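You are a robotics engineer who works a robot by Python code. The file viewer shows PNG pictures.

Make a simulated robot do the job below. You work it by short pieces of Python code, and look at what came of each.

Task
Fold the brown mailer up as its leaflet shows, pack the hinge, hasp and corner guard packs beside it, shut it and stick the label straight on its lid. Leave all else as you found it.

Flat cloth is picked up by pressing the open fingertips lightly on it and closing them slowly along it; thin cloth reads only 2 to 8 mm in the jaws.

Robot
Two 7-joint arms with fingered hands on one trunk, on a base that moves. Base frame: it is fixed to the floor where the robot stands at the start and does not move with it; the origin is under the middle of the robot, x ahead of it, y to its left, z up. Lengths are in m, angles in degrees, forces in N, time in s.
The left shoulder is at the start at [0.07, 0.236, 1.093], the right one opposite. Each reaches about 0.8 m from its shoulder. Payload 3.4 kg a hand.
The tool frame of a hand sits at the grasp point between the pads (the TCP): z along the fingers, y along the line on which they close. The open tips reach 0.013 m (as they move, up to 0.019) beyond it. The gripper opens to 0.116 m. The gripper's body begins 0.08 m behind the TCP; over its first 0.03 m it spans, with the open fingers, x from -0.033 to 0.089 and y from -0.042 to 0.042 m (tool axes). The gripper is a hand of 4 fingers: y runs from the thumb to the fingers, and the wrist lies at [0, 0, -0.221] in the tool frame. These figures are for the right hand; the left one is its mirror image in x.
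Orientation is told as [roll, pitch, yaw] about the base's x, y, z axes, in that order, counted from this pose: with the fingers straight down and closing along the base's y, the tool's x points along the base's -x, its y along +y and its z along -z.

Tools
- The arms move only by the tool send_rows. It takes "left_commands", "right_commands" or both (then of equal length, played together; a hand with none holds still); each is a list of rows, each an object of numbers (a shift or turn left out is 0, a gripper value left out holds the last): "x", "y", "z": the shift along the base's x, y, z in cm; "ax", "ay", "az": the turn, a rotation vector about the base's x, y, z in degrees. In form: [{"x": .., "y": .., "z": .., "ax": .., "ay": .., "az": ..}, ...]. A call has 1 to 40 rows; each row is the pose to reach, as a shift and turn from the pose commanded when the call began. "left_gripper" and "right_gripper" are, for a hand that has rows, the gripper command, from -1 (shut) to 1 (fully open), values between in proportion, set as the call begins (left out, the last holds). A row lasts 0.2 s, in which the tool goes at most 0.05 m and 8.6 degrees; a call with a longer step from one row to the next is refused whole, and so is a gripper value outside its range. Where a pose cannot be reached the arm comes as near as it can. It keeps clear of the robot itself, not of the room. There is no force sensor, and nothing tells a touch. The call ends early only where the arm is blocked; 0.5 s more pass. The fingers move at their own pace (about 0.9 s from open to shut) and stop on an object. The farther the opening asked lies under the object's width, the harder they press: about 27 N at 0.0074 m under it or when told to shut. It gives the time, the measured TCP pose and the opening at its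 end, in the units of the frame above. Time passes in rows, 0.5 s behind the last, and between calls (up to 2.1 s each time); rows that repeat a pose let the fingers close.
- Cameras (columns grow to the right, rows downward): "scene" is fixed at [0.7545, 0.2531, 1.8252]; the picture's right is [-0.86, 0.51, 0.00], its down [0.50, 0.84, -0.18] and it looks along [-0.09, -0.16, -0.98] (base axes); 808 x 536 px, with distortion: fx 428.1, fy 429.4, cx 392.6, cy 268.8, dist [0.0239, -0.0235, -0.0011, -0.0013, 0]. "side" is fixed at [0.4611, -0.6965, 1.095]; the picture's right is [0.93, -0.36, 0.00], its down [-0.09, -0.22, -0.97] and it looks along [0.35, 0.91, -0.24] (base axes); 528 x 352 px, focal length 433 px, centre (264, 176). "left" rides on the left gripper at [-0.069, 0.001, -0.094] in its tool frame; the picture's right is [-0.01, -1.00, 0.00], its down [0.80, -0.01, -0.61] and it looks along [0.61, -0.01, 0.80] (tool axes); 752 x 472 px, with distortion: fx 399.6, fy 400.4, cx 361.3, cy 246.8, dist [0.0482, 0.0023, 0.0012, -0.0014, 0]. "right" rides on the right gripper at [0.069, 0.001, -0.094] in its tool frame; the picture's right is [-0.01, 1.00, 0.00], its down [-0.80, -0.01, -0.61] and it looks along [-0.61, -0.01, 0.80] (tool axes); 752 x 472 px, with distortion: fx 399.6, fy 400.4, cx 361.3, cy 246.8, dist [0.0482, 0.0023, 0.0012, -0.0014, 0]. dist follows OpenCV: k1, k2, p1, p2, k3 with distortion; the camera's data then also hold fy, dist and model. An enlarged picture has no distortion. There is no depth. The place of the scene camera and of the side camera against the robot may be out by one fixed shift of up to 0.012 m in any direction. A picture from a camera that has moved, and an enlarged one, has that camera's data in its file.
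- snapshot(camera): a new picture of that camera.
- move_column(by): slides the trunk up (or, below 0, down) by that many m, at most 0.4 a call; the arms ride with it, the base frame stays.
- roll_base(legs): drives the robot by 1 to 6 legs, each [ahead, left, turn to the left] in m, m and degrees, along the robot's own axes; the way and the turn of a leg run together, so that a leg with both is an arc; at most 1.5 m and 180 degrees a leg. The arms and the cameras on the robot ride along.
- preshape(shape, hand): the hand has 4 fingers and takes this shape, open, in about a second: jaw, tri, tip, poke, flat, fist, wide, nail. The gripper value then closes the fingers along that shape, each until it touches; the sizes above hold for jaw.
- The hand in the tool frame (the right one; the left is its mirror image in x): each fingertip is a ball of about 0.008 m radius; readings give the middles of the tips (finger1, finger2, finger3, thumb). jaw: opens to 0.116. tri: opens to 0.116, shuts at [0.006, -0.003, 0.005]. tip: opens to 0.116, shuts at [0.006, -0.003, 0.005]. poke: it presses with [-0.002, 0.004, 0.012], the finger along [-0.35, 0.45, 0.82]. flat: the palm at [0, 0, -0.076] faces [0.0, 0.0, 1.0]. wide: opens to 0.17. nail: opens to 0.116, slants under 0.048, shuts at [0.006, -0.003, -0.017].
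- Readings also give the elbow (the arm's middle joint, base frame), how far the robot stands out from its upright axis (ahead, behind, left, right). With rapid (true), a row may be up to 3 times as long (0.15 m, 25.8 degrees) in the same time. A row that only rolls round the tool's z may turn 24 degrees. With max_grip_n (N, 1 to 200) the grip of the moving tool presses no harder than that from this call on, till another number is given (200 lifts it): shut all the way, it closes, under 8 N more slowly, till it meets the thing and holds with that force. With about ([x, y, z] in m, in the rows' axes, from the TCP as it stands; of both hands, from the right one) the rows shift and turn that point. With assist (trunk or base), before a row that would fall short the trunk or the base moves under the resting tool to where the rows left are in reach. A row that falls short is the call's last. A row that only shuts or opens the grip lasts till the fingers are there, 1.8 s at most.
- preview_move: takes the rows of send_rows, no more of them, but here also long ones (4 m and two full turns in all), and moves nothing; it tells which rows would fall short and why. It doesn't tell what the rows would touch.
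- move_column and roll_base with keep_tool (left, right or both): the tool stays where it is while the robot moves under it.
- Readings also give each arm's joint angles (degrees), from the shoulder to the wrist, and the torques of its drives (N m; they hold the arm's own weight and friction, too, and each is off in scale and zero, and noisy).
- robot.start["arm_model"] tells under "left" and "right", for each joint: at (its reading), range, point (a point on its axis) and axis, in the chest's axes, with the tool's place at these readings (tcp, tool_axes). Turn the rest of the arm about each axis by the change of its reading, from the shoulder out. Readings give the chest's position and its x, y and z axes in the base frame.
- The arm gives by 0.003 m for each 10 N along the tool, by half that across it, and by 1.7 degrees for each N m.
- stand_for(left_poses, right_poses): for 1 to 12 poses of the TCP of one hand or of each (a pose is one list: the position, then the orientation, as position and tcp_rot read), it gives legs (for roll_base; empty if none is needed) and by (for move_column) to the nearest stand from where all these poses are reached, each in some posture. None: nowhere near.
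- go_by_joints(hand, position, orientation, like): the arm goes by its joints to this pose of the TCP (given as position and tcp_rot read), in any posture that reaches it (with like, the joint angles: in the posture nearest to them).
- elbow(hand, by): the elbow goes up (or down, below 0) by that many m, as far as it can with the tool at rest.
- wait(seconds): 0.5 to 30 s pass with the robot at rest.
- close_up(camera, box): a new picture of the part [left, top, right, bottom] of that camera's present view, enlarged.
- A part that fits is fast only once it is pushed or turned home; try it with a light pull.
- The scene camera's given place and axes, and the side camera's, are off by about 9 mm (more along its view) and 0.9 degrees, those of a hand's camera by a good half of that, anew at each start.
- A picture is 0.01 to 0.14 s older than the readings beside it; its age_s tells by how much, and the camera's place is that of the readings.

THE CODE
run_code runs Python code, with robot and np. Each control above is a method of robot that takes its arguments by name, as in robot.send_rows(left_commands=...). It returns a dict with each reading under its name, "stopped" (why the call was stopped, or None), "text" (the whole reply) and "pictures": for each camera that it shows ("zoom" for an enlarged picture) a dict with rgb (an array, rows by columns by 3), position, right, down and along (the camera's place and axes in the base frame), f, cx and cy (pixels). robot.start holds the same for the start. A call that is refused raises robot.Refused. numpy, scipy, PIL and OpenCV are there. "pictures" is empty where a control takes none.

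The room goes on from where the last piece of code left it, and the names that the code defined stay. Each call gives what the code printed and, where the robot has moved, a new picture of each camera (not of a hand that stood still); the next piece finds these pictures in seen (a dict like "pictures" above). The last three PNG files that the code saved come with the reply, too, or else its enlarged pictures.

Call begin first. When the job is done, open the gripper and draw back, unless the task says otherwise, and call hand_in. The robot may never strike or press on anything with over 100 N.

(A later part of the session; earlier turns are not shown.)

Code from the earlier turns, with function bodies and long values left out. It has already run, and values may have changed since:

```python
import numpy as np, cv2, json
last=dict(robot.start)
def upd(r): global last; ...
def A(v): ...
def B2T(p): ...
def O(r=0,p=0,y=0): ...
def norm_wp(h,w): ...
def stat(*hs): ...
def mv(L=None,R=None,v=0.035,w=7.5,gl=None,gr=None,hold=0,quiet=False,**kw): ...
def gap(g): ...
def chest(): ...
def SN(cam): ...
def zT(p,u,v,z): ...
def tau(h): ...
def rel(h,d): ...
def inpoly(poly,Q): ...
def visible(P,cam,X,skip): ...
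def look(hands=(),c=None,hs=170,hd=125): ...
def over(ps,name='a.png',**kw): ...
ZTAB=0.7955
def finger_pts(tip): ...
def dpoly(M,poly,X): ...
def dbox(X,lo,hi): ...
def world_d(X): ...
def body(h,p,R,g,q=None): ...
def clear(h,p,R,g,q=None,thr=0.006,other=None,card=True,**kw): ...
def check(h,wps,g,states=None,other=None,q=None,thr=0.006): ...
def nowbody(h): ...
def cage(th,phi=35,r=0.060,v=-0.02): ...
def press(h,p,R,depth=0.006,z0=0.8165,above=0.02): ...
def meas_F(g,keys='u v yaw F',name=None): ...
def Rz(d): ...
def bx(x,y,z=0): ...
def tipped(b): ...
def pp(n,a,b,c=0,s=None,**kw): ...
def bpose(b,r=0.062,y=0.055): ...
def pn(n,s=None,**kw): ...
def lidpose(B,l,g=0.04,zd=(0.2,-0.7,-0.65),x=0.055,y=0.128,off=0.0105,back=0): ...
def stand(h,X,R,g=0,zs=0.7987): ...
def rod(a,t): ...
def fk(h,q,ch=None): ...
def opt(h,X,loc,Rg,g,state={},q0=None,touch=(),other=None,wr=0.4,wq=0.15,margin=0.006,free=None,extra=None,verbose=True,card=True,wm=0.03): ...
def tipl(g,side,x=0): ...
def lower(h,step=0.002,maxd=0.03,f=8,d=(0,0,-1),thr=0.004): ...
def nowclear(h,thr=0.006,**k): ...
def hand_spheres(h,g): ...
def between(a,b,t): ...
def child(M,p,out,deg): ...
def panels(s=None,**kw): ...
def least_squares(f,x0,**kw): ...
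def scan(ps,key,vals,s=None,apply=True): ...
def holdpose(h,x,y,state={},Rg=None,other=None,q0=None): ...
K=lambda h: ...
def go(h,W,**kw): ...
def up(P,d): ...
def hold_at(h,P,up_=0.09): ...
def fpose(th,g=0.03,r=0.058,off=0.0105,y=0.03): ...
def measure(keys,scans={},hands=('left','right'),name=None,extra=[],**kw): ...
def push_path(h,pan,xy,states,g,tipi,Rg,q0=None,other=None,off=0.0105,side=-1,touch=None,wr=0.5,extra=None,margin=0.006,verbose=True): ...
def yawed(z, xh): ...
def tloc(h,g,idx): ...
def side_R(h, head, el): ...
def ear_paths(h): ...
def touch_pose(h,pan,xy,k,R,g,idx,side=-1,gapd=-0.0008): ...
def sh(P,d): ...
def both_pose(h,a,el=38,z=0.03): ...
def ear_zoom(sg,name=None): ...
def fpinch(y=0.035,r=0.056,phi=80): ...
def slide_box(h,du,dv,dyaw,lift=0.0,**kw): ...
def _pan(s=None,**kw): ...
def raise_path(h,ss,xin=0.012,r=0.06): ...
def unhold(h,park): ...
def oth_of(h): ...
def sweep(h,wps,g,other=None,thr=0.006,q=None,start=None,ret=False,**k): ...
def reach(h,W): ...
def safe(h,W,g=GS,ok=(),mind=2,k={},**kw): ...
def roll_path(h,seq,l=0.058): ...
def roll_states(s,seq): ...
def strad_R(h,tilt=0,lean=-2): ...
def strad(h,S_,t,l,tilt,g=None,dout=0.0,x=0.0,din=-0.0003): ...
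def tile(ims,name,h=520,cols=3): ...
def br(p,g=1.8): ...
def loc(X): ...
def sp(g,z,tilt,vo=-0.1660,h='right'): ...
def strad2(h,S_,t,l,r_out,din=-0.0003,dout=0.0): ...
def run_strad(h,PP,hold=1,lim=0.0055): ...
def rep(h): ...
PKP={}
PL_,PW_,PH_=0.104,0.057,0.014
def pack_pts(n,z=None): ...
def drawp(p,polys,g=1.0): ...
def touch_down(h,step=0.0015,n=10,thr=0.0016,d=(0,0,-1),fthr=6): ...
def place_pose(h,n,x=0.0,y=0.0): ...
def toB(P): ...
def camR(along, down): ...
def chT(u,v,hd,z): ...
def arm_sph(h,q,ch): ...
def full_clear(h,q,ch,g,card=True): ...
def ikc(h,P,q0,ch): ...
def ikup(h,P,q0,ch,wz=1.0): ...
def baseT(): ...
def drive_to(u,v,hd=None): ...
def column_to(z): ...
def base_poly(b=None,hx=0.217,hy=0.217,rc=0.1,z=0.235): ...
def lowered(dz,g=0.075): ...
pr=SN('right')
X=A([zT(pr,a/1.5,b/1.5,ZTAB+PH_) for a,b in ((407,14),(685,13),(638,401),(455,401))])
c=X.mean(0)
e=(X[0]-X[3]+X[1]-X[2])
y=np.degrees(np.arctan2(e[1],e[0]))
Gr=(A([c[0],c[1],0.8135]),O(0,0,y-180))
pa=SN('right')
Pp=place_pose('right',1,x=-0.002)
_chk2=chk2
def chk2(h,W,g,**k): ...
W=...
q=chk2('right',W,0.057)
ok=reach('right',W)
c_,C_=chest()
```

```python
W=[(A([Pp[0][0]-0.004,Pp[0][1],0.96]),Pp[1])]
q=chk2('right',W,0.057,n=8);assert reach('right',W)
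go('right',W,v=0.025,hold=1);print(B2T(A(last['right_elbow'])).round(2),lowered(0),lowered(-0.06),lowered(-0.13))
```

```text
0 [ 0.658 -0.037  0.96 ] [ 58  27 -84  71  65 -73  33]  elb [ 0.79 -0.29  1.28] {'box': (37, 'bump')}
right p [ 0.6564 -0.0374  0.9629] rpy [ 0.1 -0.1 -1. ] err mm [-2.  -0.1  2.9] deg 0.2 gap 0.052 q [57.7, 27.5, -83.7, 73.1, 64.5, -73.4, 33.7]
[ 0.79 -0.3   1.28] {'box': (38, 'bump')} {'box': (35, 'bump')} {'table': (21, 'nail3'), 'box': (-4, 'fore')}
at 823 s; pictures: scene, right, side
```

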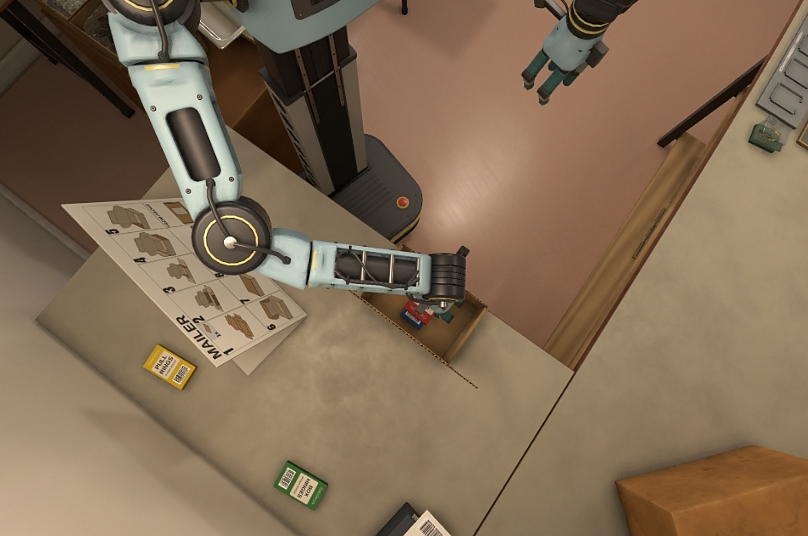

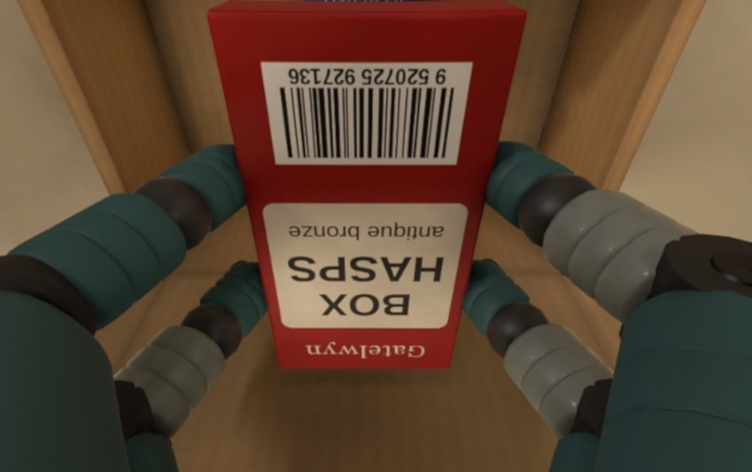

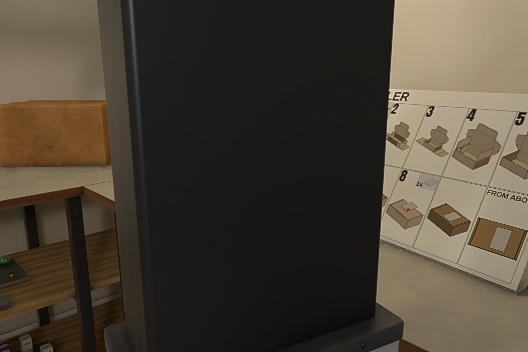

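```python
r=upd(robot.elbow(hand='right',by=0.08));print(r['stopped']);stat('right')
print(B2T(A(last['right_elbow'])).round(2),lowered(0),lowered(-0.06),lowered(-0.13))
W=[(A([Pp[0][0]-0.002,Pp[0][1],0.92]),Pp[1])]
assert reach('right',W);go('right',W,v=0.015,hold=1)
print(B2T(A(last['right_elbow'])).round(2),lowered(0),lowered(-0.09))
```

```text
None
right p [ 0.6567 -0.0377  0.9649] rpy [ 0.2 -0.1 -1.2] err mm [-1.7 -0.4  4.9] deg 0.2 gap 0.052 q [81.3, 22.2, -122.4, 72.8, 92.3, -53.3, 38.3]
[ 0.78 -0.25  1.37] {'box': (38, 'bump')} {'box': (35, 'bump')} {'table': (20, 'nail2'), 'box': (13, 'fore')}
right p [ 0.6606 -0.0384  0.9214] rpy [ 0.1 -0.2 -1.1] err mm [ 0.3 -1.1  1.4] deg 0.2 gap 0.052 q [74.5, 18.9, -121.6, 63.9, 91.8, -50.8, 34.5]
[ 0.77 -0.25  1.34] {'box': (33, 'bump')} {'table': (18, 'nail3'), 'box': (14, 'nail3')}
at 825 s; pictures: scene, right, side
```

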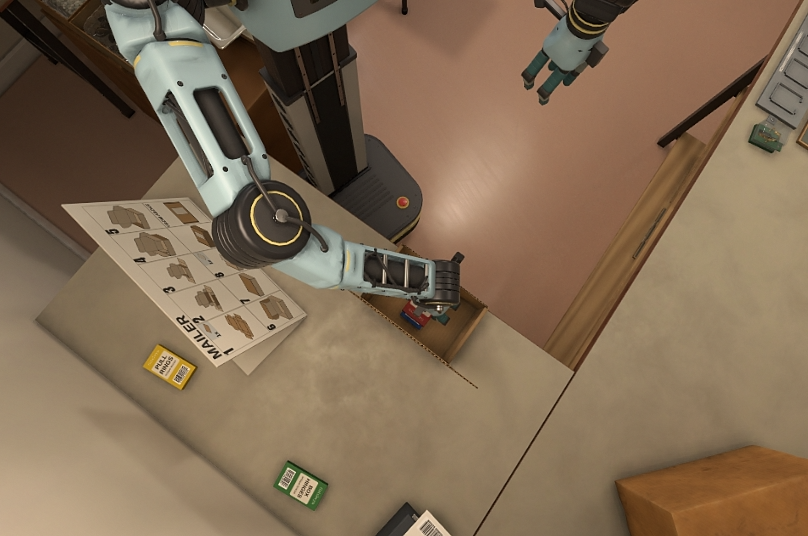

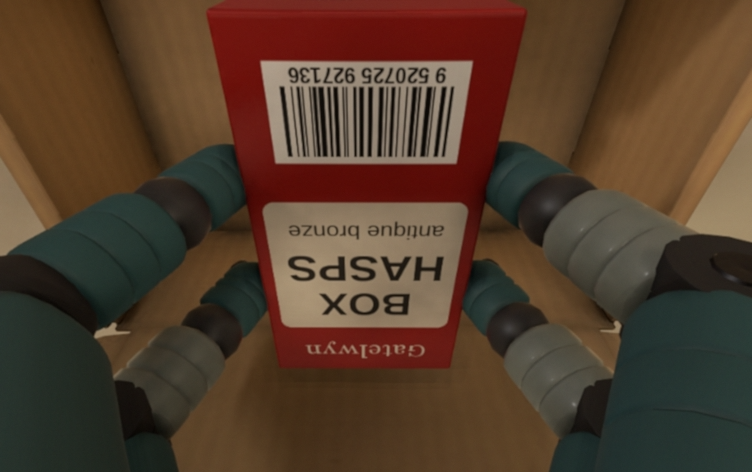

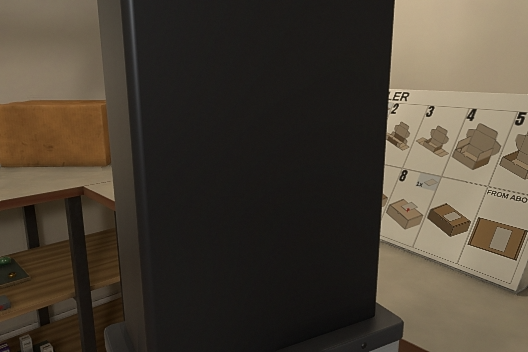

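```python
column_to(last['chest position'][2]-0.08);stat('right');print(lowered(0))
go('right',[(A([Pp[0][0],Pp[0][1],0.837]),Pp[1])],v=0.005,hold=1);t0=tau('right')
assert touch_down('right',n=9,thr=0.002);rep('right')
mv(R=rel('right',(0,0,0.0015)),gr=gap(0.078),hold=4,quiet=True)
pa=SN('right')
column_to(1.42)
tile([br(pa,1.4),br(SN('right'),1.4)],'a.png',h=500,cols=2)
```

```text
chest [0.5474, -0.2925, 1.3421] None
right p [ 0.661  -0.0366  0.8425] rpy [ 0.1  0.  -1.2] err mm [0. 0. 0.] deg 0.0 gap 0.052 q [75.3, 18.6, -123.2, 64.0, 93.1, -49.8, 34.6]
{'table': (30, 'nail3'), 'box': (23, 'fore')}
right p [ 0.6616 -0.0384  0.8367] rpy [ 0.1 -0.1 -1. ] err mm [-0.7 -1.  -0.3] deg 0.2 gap 0.052 q [74.4, 18.2, -123.0, 62.7, 93.1, -49.5, 33.9]
  z 0.8361 lag 0.9 F -1.8
  z 0.8334 lag -0.3 F -0.3
  z 0.8310 lag -1.2 F -2.8
  z 0.8307 lag -0.0 F -0.2
  z 0.8306 lag 1.4 F 6.2
gap 0.052 err [-1.4 -0.1  1.1] F [0.7 0.  6.2] tips v [-0.0022 -0.0038 -0.0715 -0.0702] z [0.827  0.8267 0.8259 0.8266]
chest [0.548, -0.2942, 1.4183] None
at 833 s; pictures: scene, right, left, side, a.png
```

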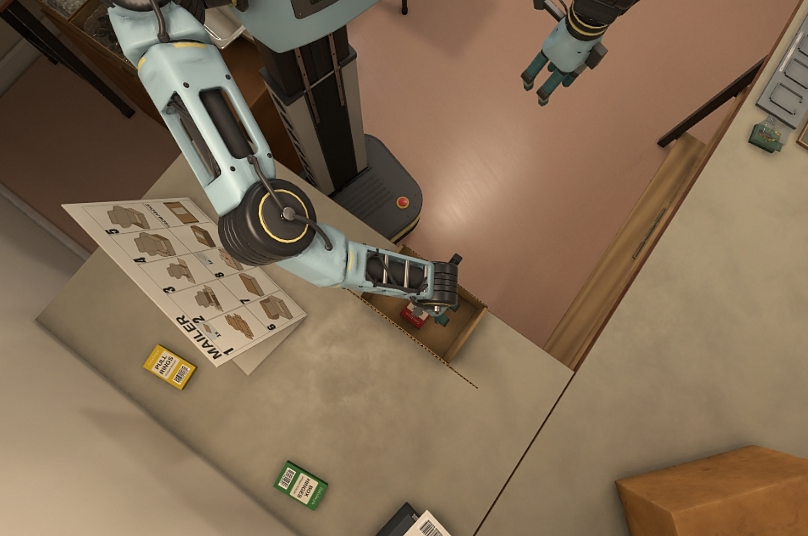

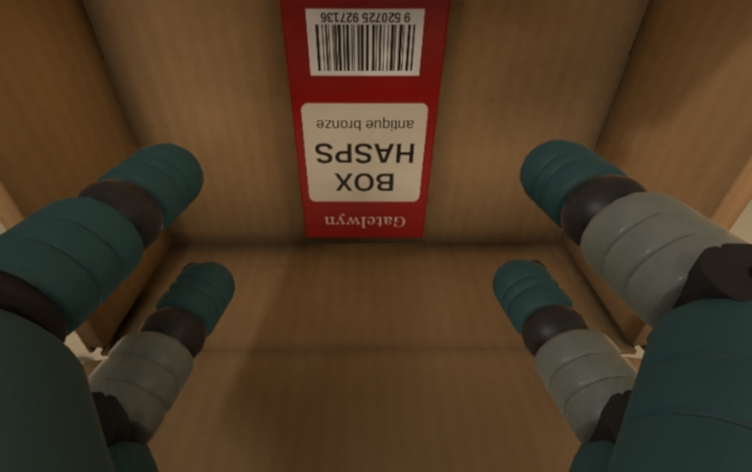

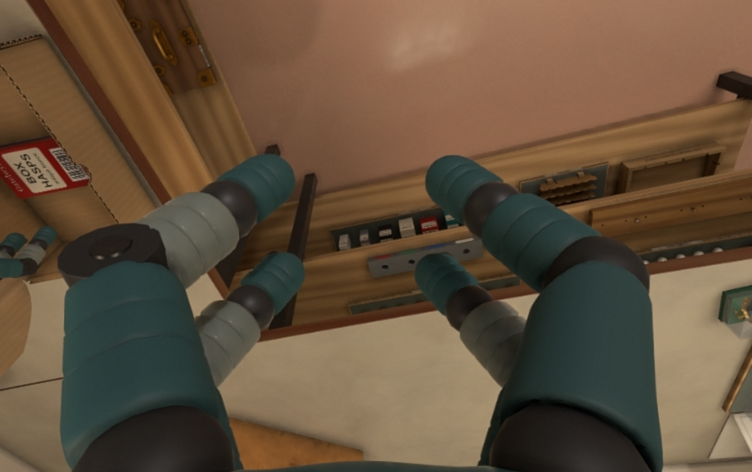

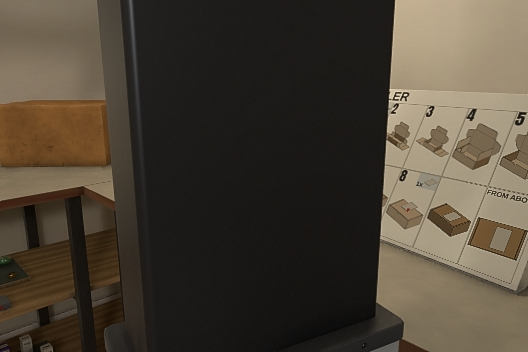

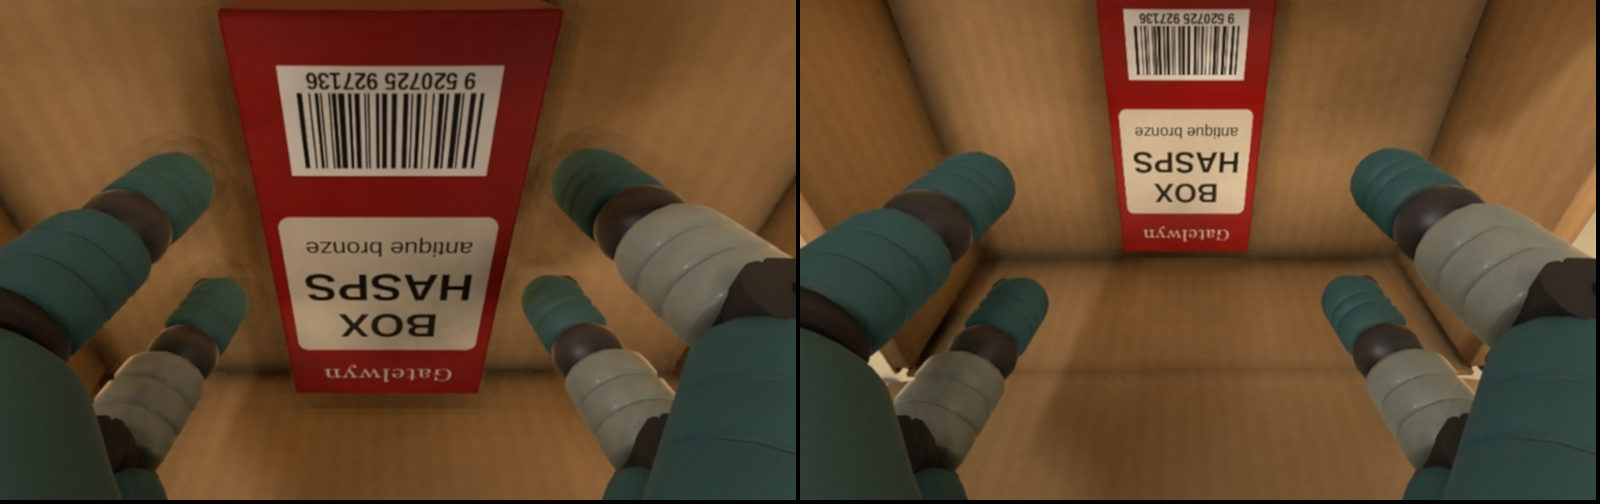

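```python
W=[(A([0.655,-0.04,1.0]),O(0,0,-1)),(A([0.645,-0.06,1.17]),O(0,0,-1)),(A([0.85,-0.26,1.18]),O(0,0,-25)),(A([1.0,-0.42,1.17]),O(0,0,-60))]
chk2('right',W,0.078);assert reach('right',W)
go('right',W,v=0.03,hold=1)
drive_to(0.38,-0.27);drive_to(0.39,-0.06)
c,y=PKP['green'];Gg=(A([c[0],c[1],0.8135]),O(0,0,y-180))
W=[sh(up(Gg,0.30),(-0.03,0,0)),sh(up(Gg,0.20),(-0.015,0,0))]
chk2('right',W,0.07);print(reach('right',W))
```

```text
0 [ 0.655 -0.04   1.   ] [  86   24 -122   78   94  -57   40]  elb [ 0.79 -0.26  1.39] {'box': (34, 'bump')}
1 [ 0.645 -0.06   1.17 ] [ 107   34 -116   98  102  -73   45]  elb [ 0.83 -0.29  1.48] {'box': (69, 'prox2')}
2 [ 0.85 -0.26  1.18] [ 124   99 -125  127   85  -92   40]  elb [ 0.9  -0.56  1.39] {'box': (67, 'nail0')}
3 [ 1.   -0.42  1.17] [ 122  129 -109  112   74 -103   29]  elb [ 0.82 -0.66  1.33] {}
right p [ 1.0021 -0.4189  1.1712] rpy [ -0.1  -0.2 -60. ] err mm [2.1 1.1 1.2] deg 0.2 gap 0.0773 q [112.1, 127.6, -104.6, 112.4, 78.7, -98.0, 30.7]
base [ 0.383 -0.268 75.   ] None
base [ 0.388 -0.064 74.8  ] None
0 [ 1.109 -0.025  1.114] [ 116  116 -116   80   79  -86   34]  elb [ 0.87 -0.21  1.36] {'wall': (40, 'prox1')}
1 [ 1.124 -0.025  1.014] [ 126  108 -146   64   89  -66   29]  elb [ 0.88 -0.17  1.36] {'wall': (25, 'prox1')}
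True
at 845 s; pictures: scene, right, left, side
```

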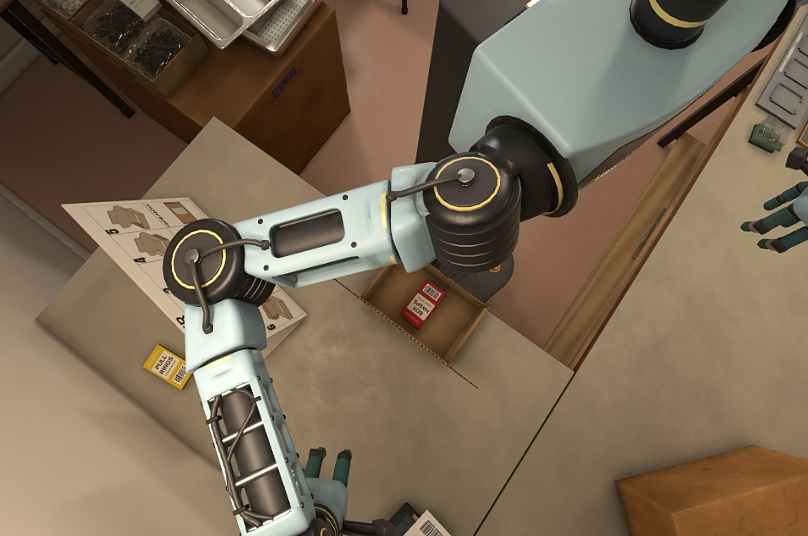

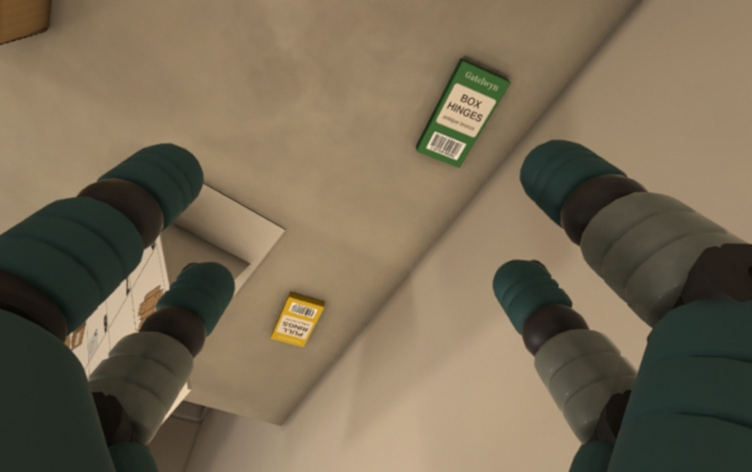

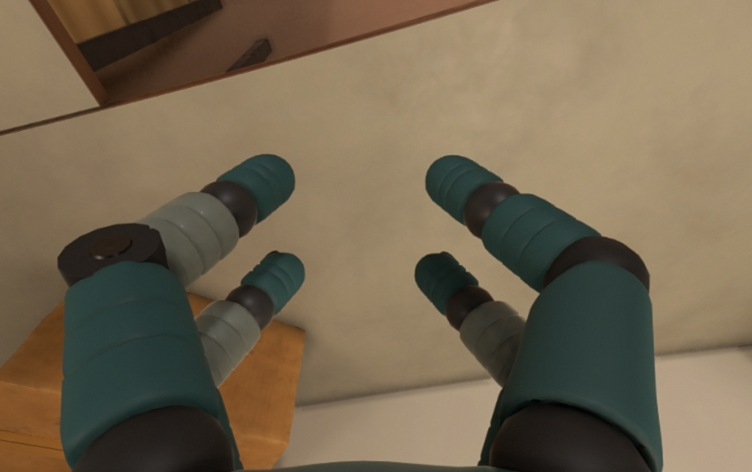

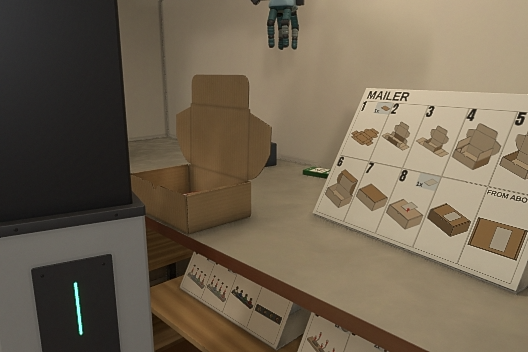

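```python
mv(gr=gap(0.07),quiet=True)
W=[sh(up(Gg,0.30),(-0.03,0,0)),sh(up(Gg,0.18),(-0.015,0,0))];assert reach('right',W)
go('right',W,v=0.025,hold=1)
r=upd(robot.elbow(hand='right',by=0.05));stat('right')
print(B2T(A(last['right_elbow'])).round(2),lowered(0,0.07),lowered(-0.18,0.07))
cl=lowered(-0.18,0.07);assert cl.get('box',(99,))[0]>25 and cl.get('leaflet',(99,))[0]>25
column_to(last['chest position'][2]-0.12);stat('right')
pr=SN('right');tile([drawp(pr,[pack_pts('green'),A([[1.22,-0.4,ZTAB],[1.22,0.05,ZTAB]])],1.3)],'a.png',h=708)
```

```text
right p [ 1.1243 -0.0248  0.9928] rpy [ -0.    0.2 -82.5] err mm [ 0.1 -0.1 -0.7] deg 0.2 gap 0.0692 q [103.7, 95.8, -147.7, 60.2, 114.5, -51.9, 23.9]
right p [ 1.1249 -0.0252  0.9932] rpy [ -0.2   0.2 -82.4] err mm [ 0.6 -0.5 -0.3] deg 0.3 gap 0.0692 q [57.3, 89.7, -112.2, 57.0, 127.9, -46.5, 19.0]
[ 0.9  -0.11  1.41] {'wall': (25, 'prox1')} {'table': (-1, 'nail1'), 'wall': (25, 'prox1')}
chest [0.3853, 0.0977, 1.3153] None
right p [ 1.1248 -0.0238  0.8776] rpy [ -0.1   0.3 -82.4] err mm [0. 0. 0.] deg 0.0 gap 0.0692 q [55.8, 90.3, -109.9, 57.5, 127.0, -46.9, 19.4]
at 854 s; pictures: scene, right, left, side, a.png
```

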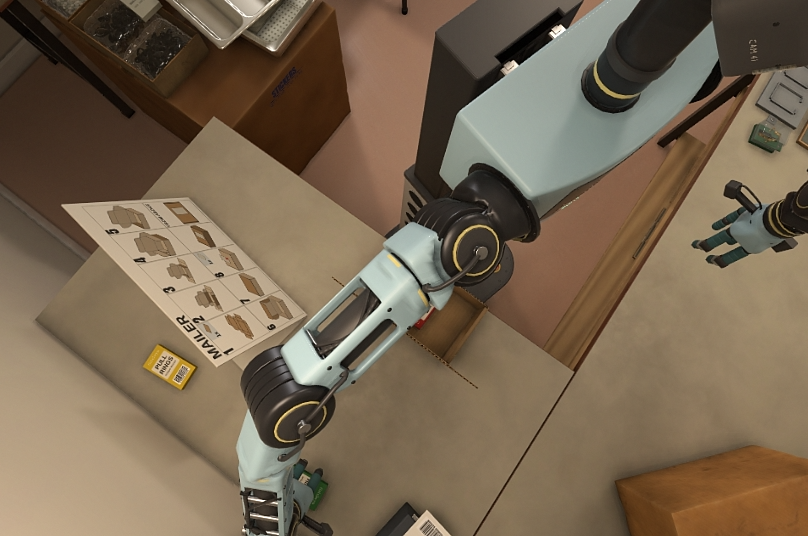

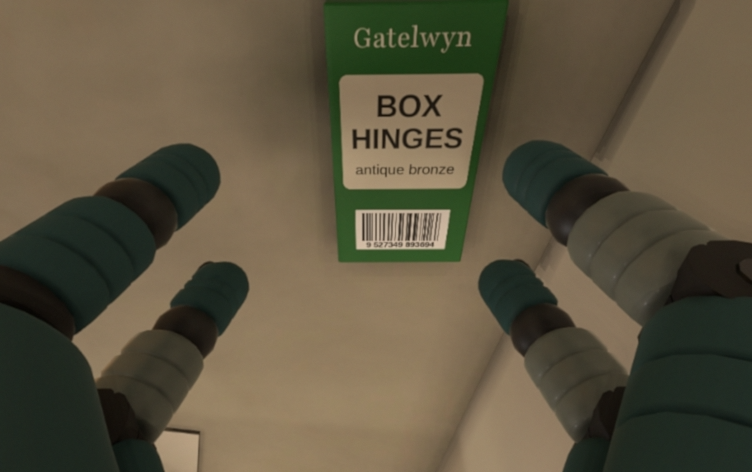

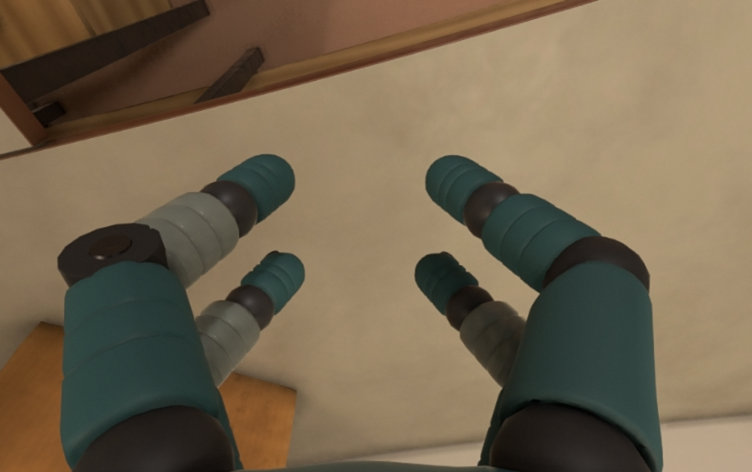

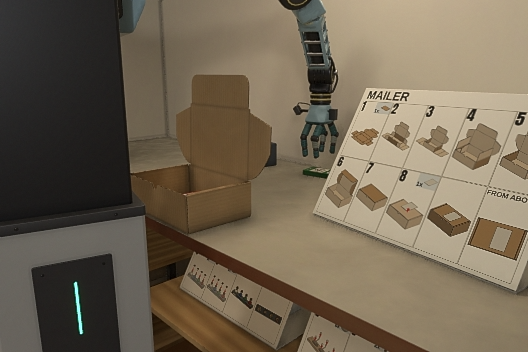

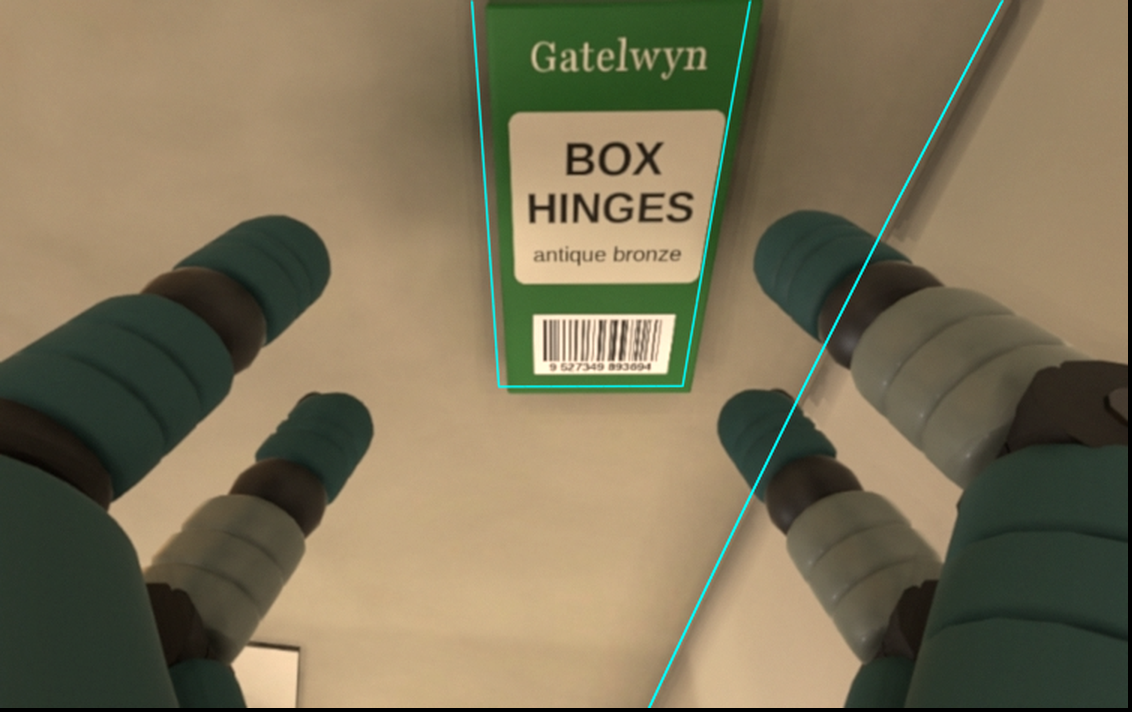

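```python
X=A([zT(pr,a/1.5,b/1.5,ZTAB+PH_) for a,b in ((487,6),(760,3),(690,392),(508,392))]);print(X.round(4),X.mean(0))
c=X.mean(0);e=(X[0]-X[3]+X[1]-X[2]);y=np.degrees(np.arctan2(e[1],e[0]));print(y)
PKP['green']=(c,y);Gg=(A([c[0]-0.001,c[1],0.8135]),O(0,0,y-180))
assert reach('right',[up(Gg,0.064)])
go('right',[up(Gg,0.064)],v=0.005,hold=1)
column_to(last['chest position'][2]-0.053);stat('right');print(lowered(0,0.07))
pa=SN('right')
t0=tau('right');assert touch_down('right',n=12)
mv(gr=-1,hold=5,max_grip_n=14,quiet=True);rep('right')
go('right',[rel('right',(-0.003,0,0.022))],v=0.008,hold=1,quiet=True);rep('right')
tile([pa,SN('right')],'a.png',h=500,cols=2)
```

```text
[[ 1.1079  0.02    0.8095]
 [ 1.1635  0.0271  0.8095]
 [ 1.1774 -0.0748  0.8095]
 [ 1.1209 -0.0819  0.8095]] [ 1.1424 -0.0274  0.8095]
97.53599542942634
right p [ 1.1402 -0.0288  0.8759] rpy [  0.   -0.2 -82.5] err mm [-1.2 -1.4 -1.6] deg 0.2 gap 0.0692 q [54.2, 86.6, -110.4, 49.7, 132.3, -49.1, 14.4]
chest [0.3853, 0.0972, 1.2649] None
right p [ 1.1419 -0.0289  0.8233] rpy [  0.1  -0.3 -82.5] err mm [0. 0. 0.] deg 0.0 gap 0.0692 q [56.3, 86.2, -113.3, 49.2, 133.2, -48.7, 14.0]
{'table': (9, 'nail3'), 'wall': (8, 'prox1')}
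  z 0.8200 lag -1.8 F 1.0
  z 0.8197 lag -0.6 F 1.6
  z 0.8198 lag 1.0 F 0.9
  z 0.8174 lag 0.1 F -0.2
  z 0.8157 lag -0.1 F 0.3
  z 0.8142 lag -0.1 F -0.1
  z 0.8132 lag 0.4 F 0.5
  z 0.8130 lag 1.7 F 4.1
gap 0.0529 err [-1.9  0.8  2.1] F [0.5 0.2 5.7] tips v [-0.0048 -0.0427 -0.0507 -0.0134] z [0.8095 0.8085 0.8099 0.8095]
gap 0.0524 err [-1.9  0.   0.1] F [ 0.3 -0.5 -3.9] tips v [-0.0062 -0.0432 -0.0525 -0.0142] z [0.8295 0.8293 0.8294 0.8295]
at 863 s; pictures: scene, right, left, side, a.png
```

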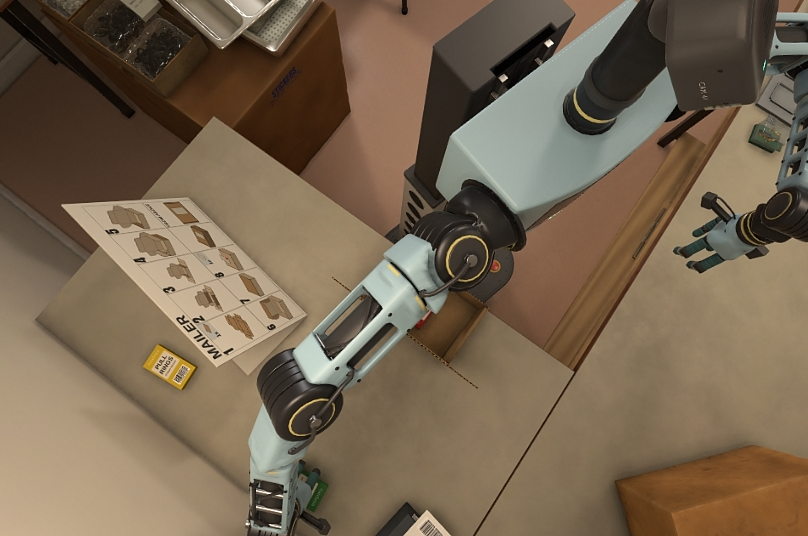

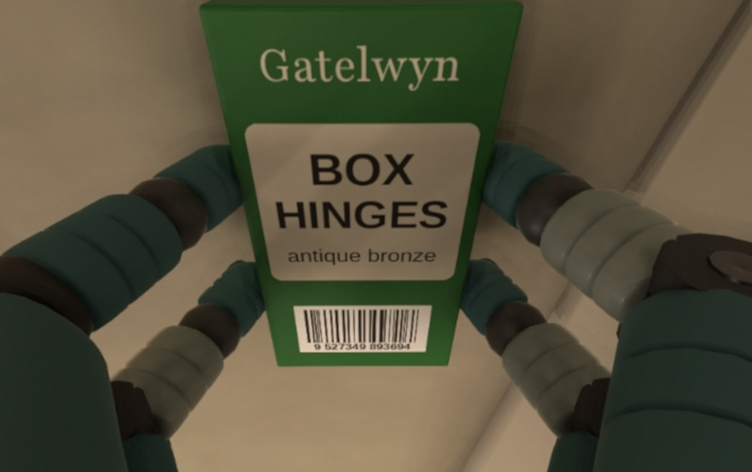

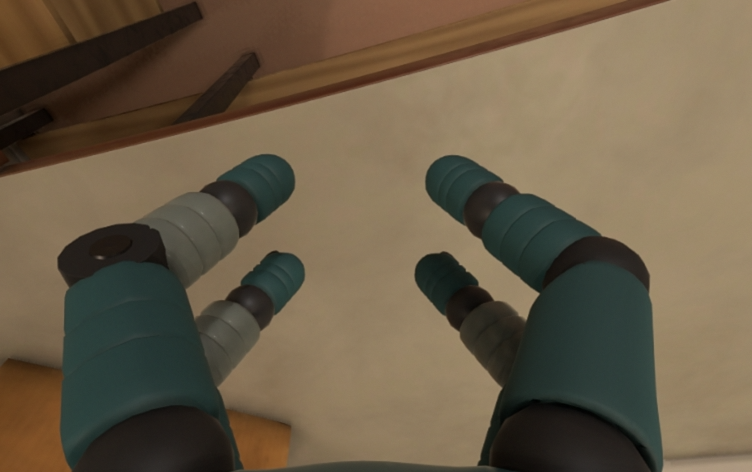

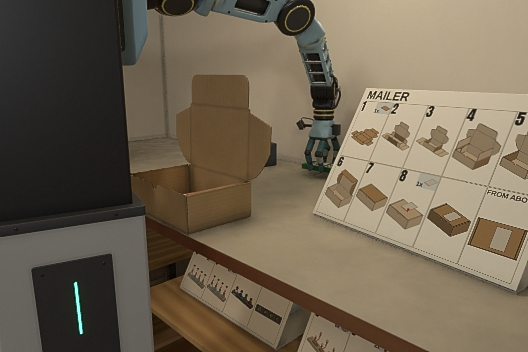

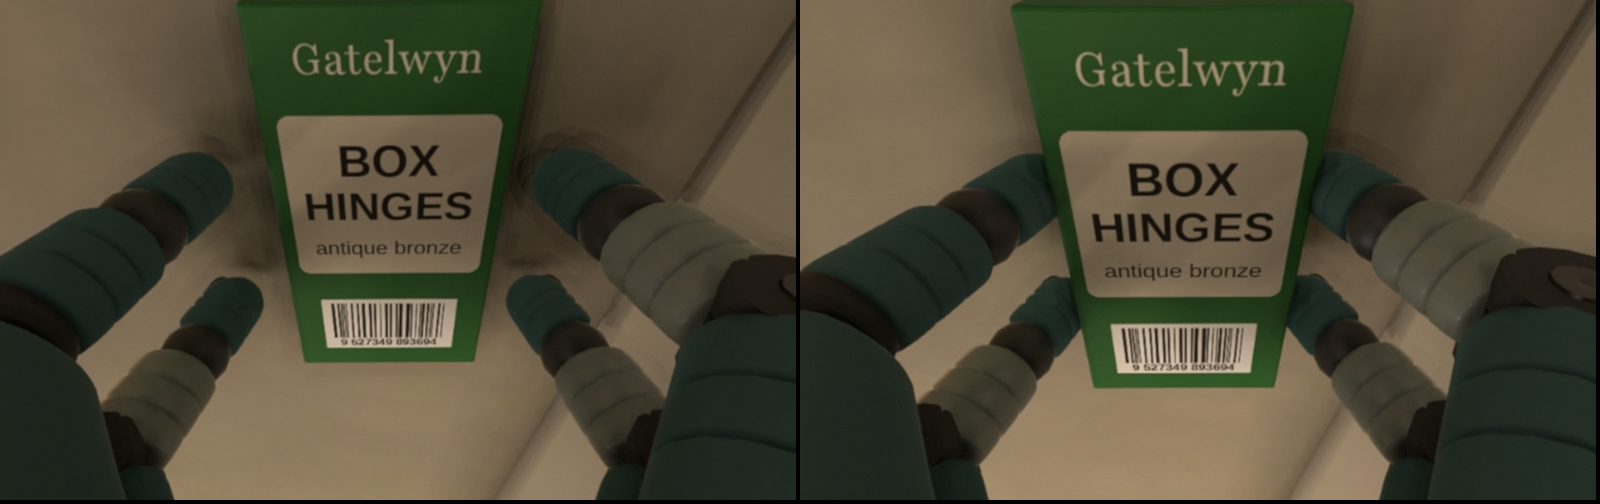

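```python
go('right',[rel('right',(-0.04,0,0.03))],v=0.015,quiet=True)
column_to(1.42)
W=[(A([1.07,-0.04,1.10]),O(0,0,-70)),(A([1.0,-0.02,1.18]),O(0,0,-30)),(A([0.87,0.10,1.18]),O(0,0,35))]
chk2('right',W,0.057);assert reach('right',W);go('right',W,v=0.025,w=5,hold=1)
drive_to(0.28,-0.33);print(last['right_finger_gap'])
drive_to(0.28,-0.33,0)
drive_to(0.235,-0.037,0)
stat('left','right');print(B2T(A(last['left_elbow'])).round(2),B2T(A(last['right_elbow'])).round(2))
```

```text
chest [0.3854, 0.098, 1.4151] None
0 [ 1.07 -0.04  1.1 ] [ 60 118 -93  93 104 -61  26]  elb [ 0.86 -0.21  1.46] {'wall': (60, 'prox1')}
1 [ 1.   -0.02  1.18] [ 62 131 -81 114 102 -72  -2]  elb [ 0.82 -0.25  1.49] {}
2 [0.87 0.1  1.18] [ 62 115 -70 134  94 -77 -29]  elb [ 0.87 -0.2   1.47] {}
right p [0.8692 0.1008 1.1818] rpy [ 0.4  0.2 35. ] err mm [-0.8  0.8  1.8] deg 0.4 gap 0.0524 q [62.8, 115.7, -72.5, 134.1, 93.6, -76.6, -30.5]
base [ 0.286 -0.324 74.5  ] None
0.0524
base [ 0.277 -0.336  0.1  ] None
base [ 0.237 -0.037  0.1  ] None
left p [0.5897 0.1864 1.1535] rpy [   0.2   -0.2 -179.3] err mm [0. 0. 0.] deg 0.0 gap 0.0402 q [68.3, 67.8, -76.8, 131.6, 79.5, -90.1, -26.7]
right p [ 0.5156 -0.4549  1.182 ] rpy [  0.3   0.  -39.6] err mm [0. 0. 0.] deg 0.0 gap 0.0524 q [62.8, 115.7, -72.4, 134.2, 93.5, -76.6, -30.4]
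[0.42 0.44 1.38] [ 0.23 -0.53  1.47]
at 882 s; pictures: scene, right, left, side
```

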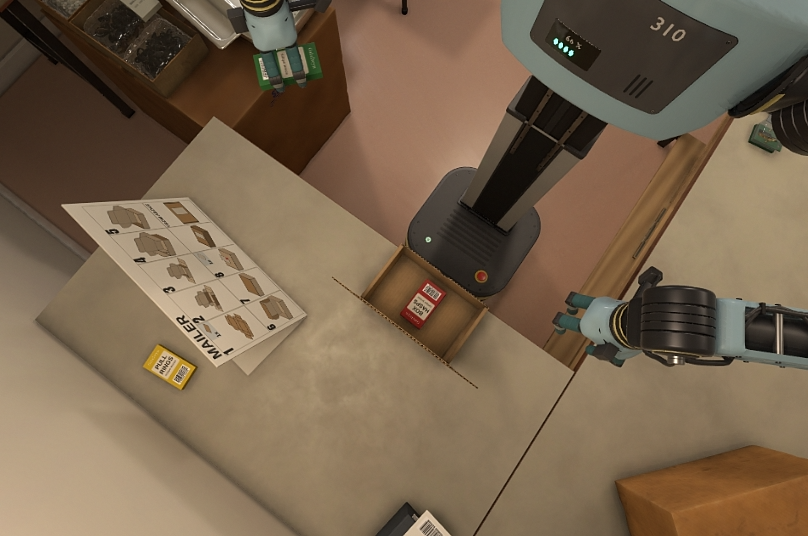

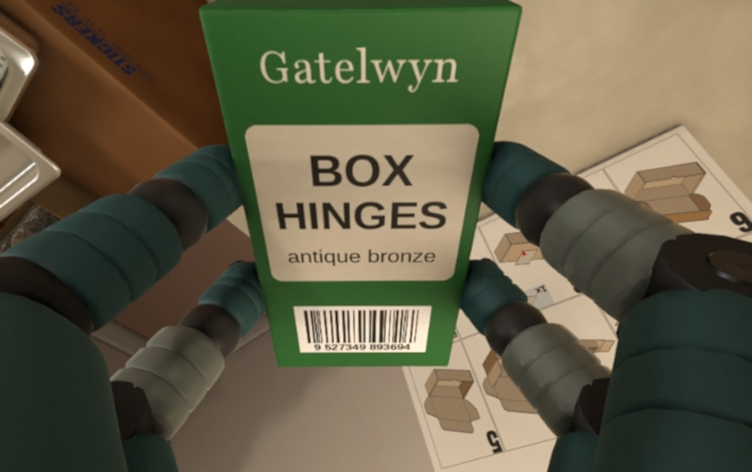

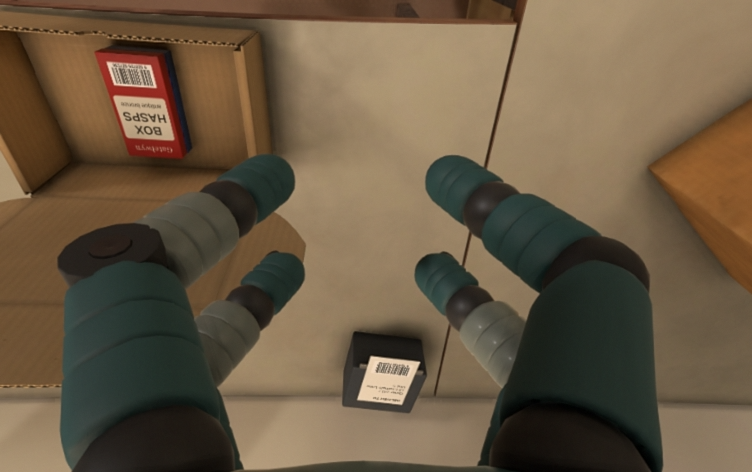

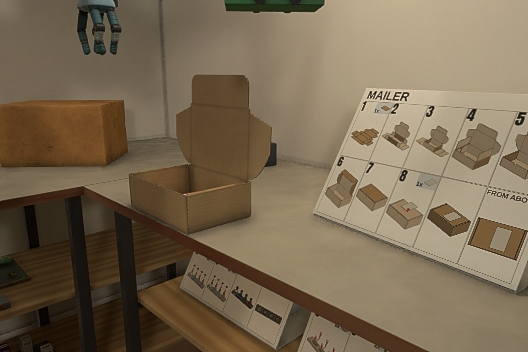

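```python
safe('right',[(A([0.62,-0.33,1.16]),O(0,0,-10))],0.057,v=0.025)
column_to(1.23)
Pp=place_pose('right',2,x=-0.002)
W=[(A([0.63,-0.18,0.95]),O(0,0,-3)),(A([Pp[0][0]-0.004,Pp[0][1],0.94]),Pp[1]),up(Pp,0.008)]
chk2('right',W,0.057);safe('right',W,0.057,v=0.02,hold=1);t0=tau('right')
assert touch_down('right',n=9,thr=0.002);rep('right')
mv(R=rel('right',(0,0,0.0015)),gr=gap(0.078),hold=4,quiet=True)
safe('right',[rel('right',(-0.003,0,0.10)),(A([0.59,-0.25,0.98]),O(0,0,0))],0.078)
ps=measure(['u','v','yaw','F','B','lid','SL','SR','WL','WR','T'],name='a.png')
```

```text
chest [0.2323, 0.0576, 1.2279] None
0 [ 0.63 -0.18  0.95] [ 65  46 -74 119  74 -96 -18]  elb [ 0.5  -0.45  1.15] {'box': (55, 'nail1')}
1 [ 0.658 -0.037  0.94 ] [ 69  16 -78  95  70 -97 -13]  elb [ 0.56 -0.32  1.13] {'box': (36, 'bump')}
2 [ 0.662 -0.037  0.853] [ 62  15 -84  88  63 -87 -17]  elb [ 0.55 -0.32  1.1 ] {'box': (28, 'bump'), 'table': (39, 'nail3')}
  z 0.8495 lag -2.0 F 1.1
  z 0.8481 lag -1.9 F 0.7
  z 0.8475 lag -1.0 F 1.0
  z 0.8473 lag 0.3 F 1.0
  z 0.8471 lag 1.6 F 4.8
  z 0.8470 lag 3.0 F 6.9
gap 0.052 err [-0.7 -0.6  3. ] F [-0.4 -0.6  6.9] tips v [-0.0039 -0.0046 -0.0726 -0.0725] z [0.8429 0.8427 0.8428 0.8419]
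fit {'u': 0.6638, 'v': -0.0376, 'yaw': -1.4, 'F': 89.7, 'B': 88.9, 'lid': -1.2, 'SL': 89.0, 'SR': 89.7, 'WL': -0.8, 'WR': -2.6, 'T': -13.8} med mm 0.41 {'floor': 23, 'F': 98, 'FR': 8, 'FL': 13, 'BL': 4, 'BR': 5, 'SL': 35, 'IL': 61, 'SR': 60, 'IR': 44, 'T': 6, 'WL': 26, 'WR': 46}
at 899 s; pictures: scene, right, left, side, a.png
```

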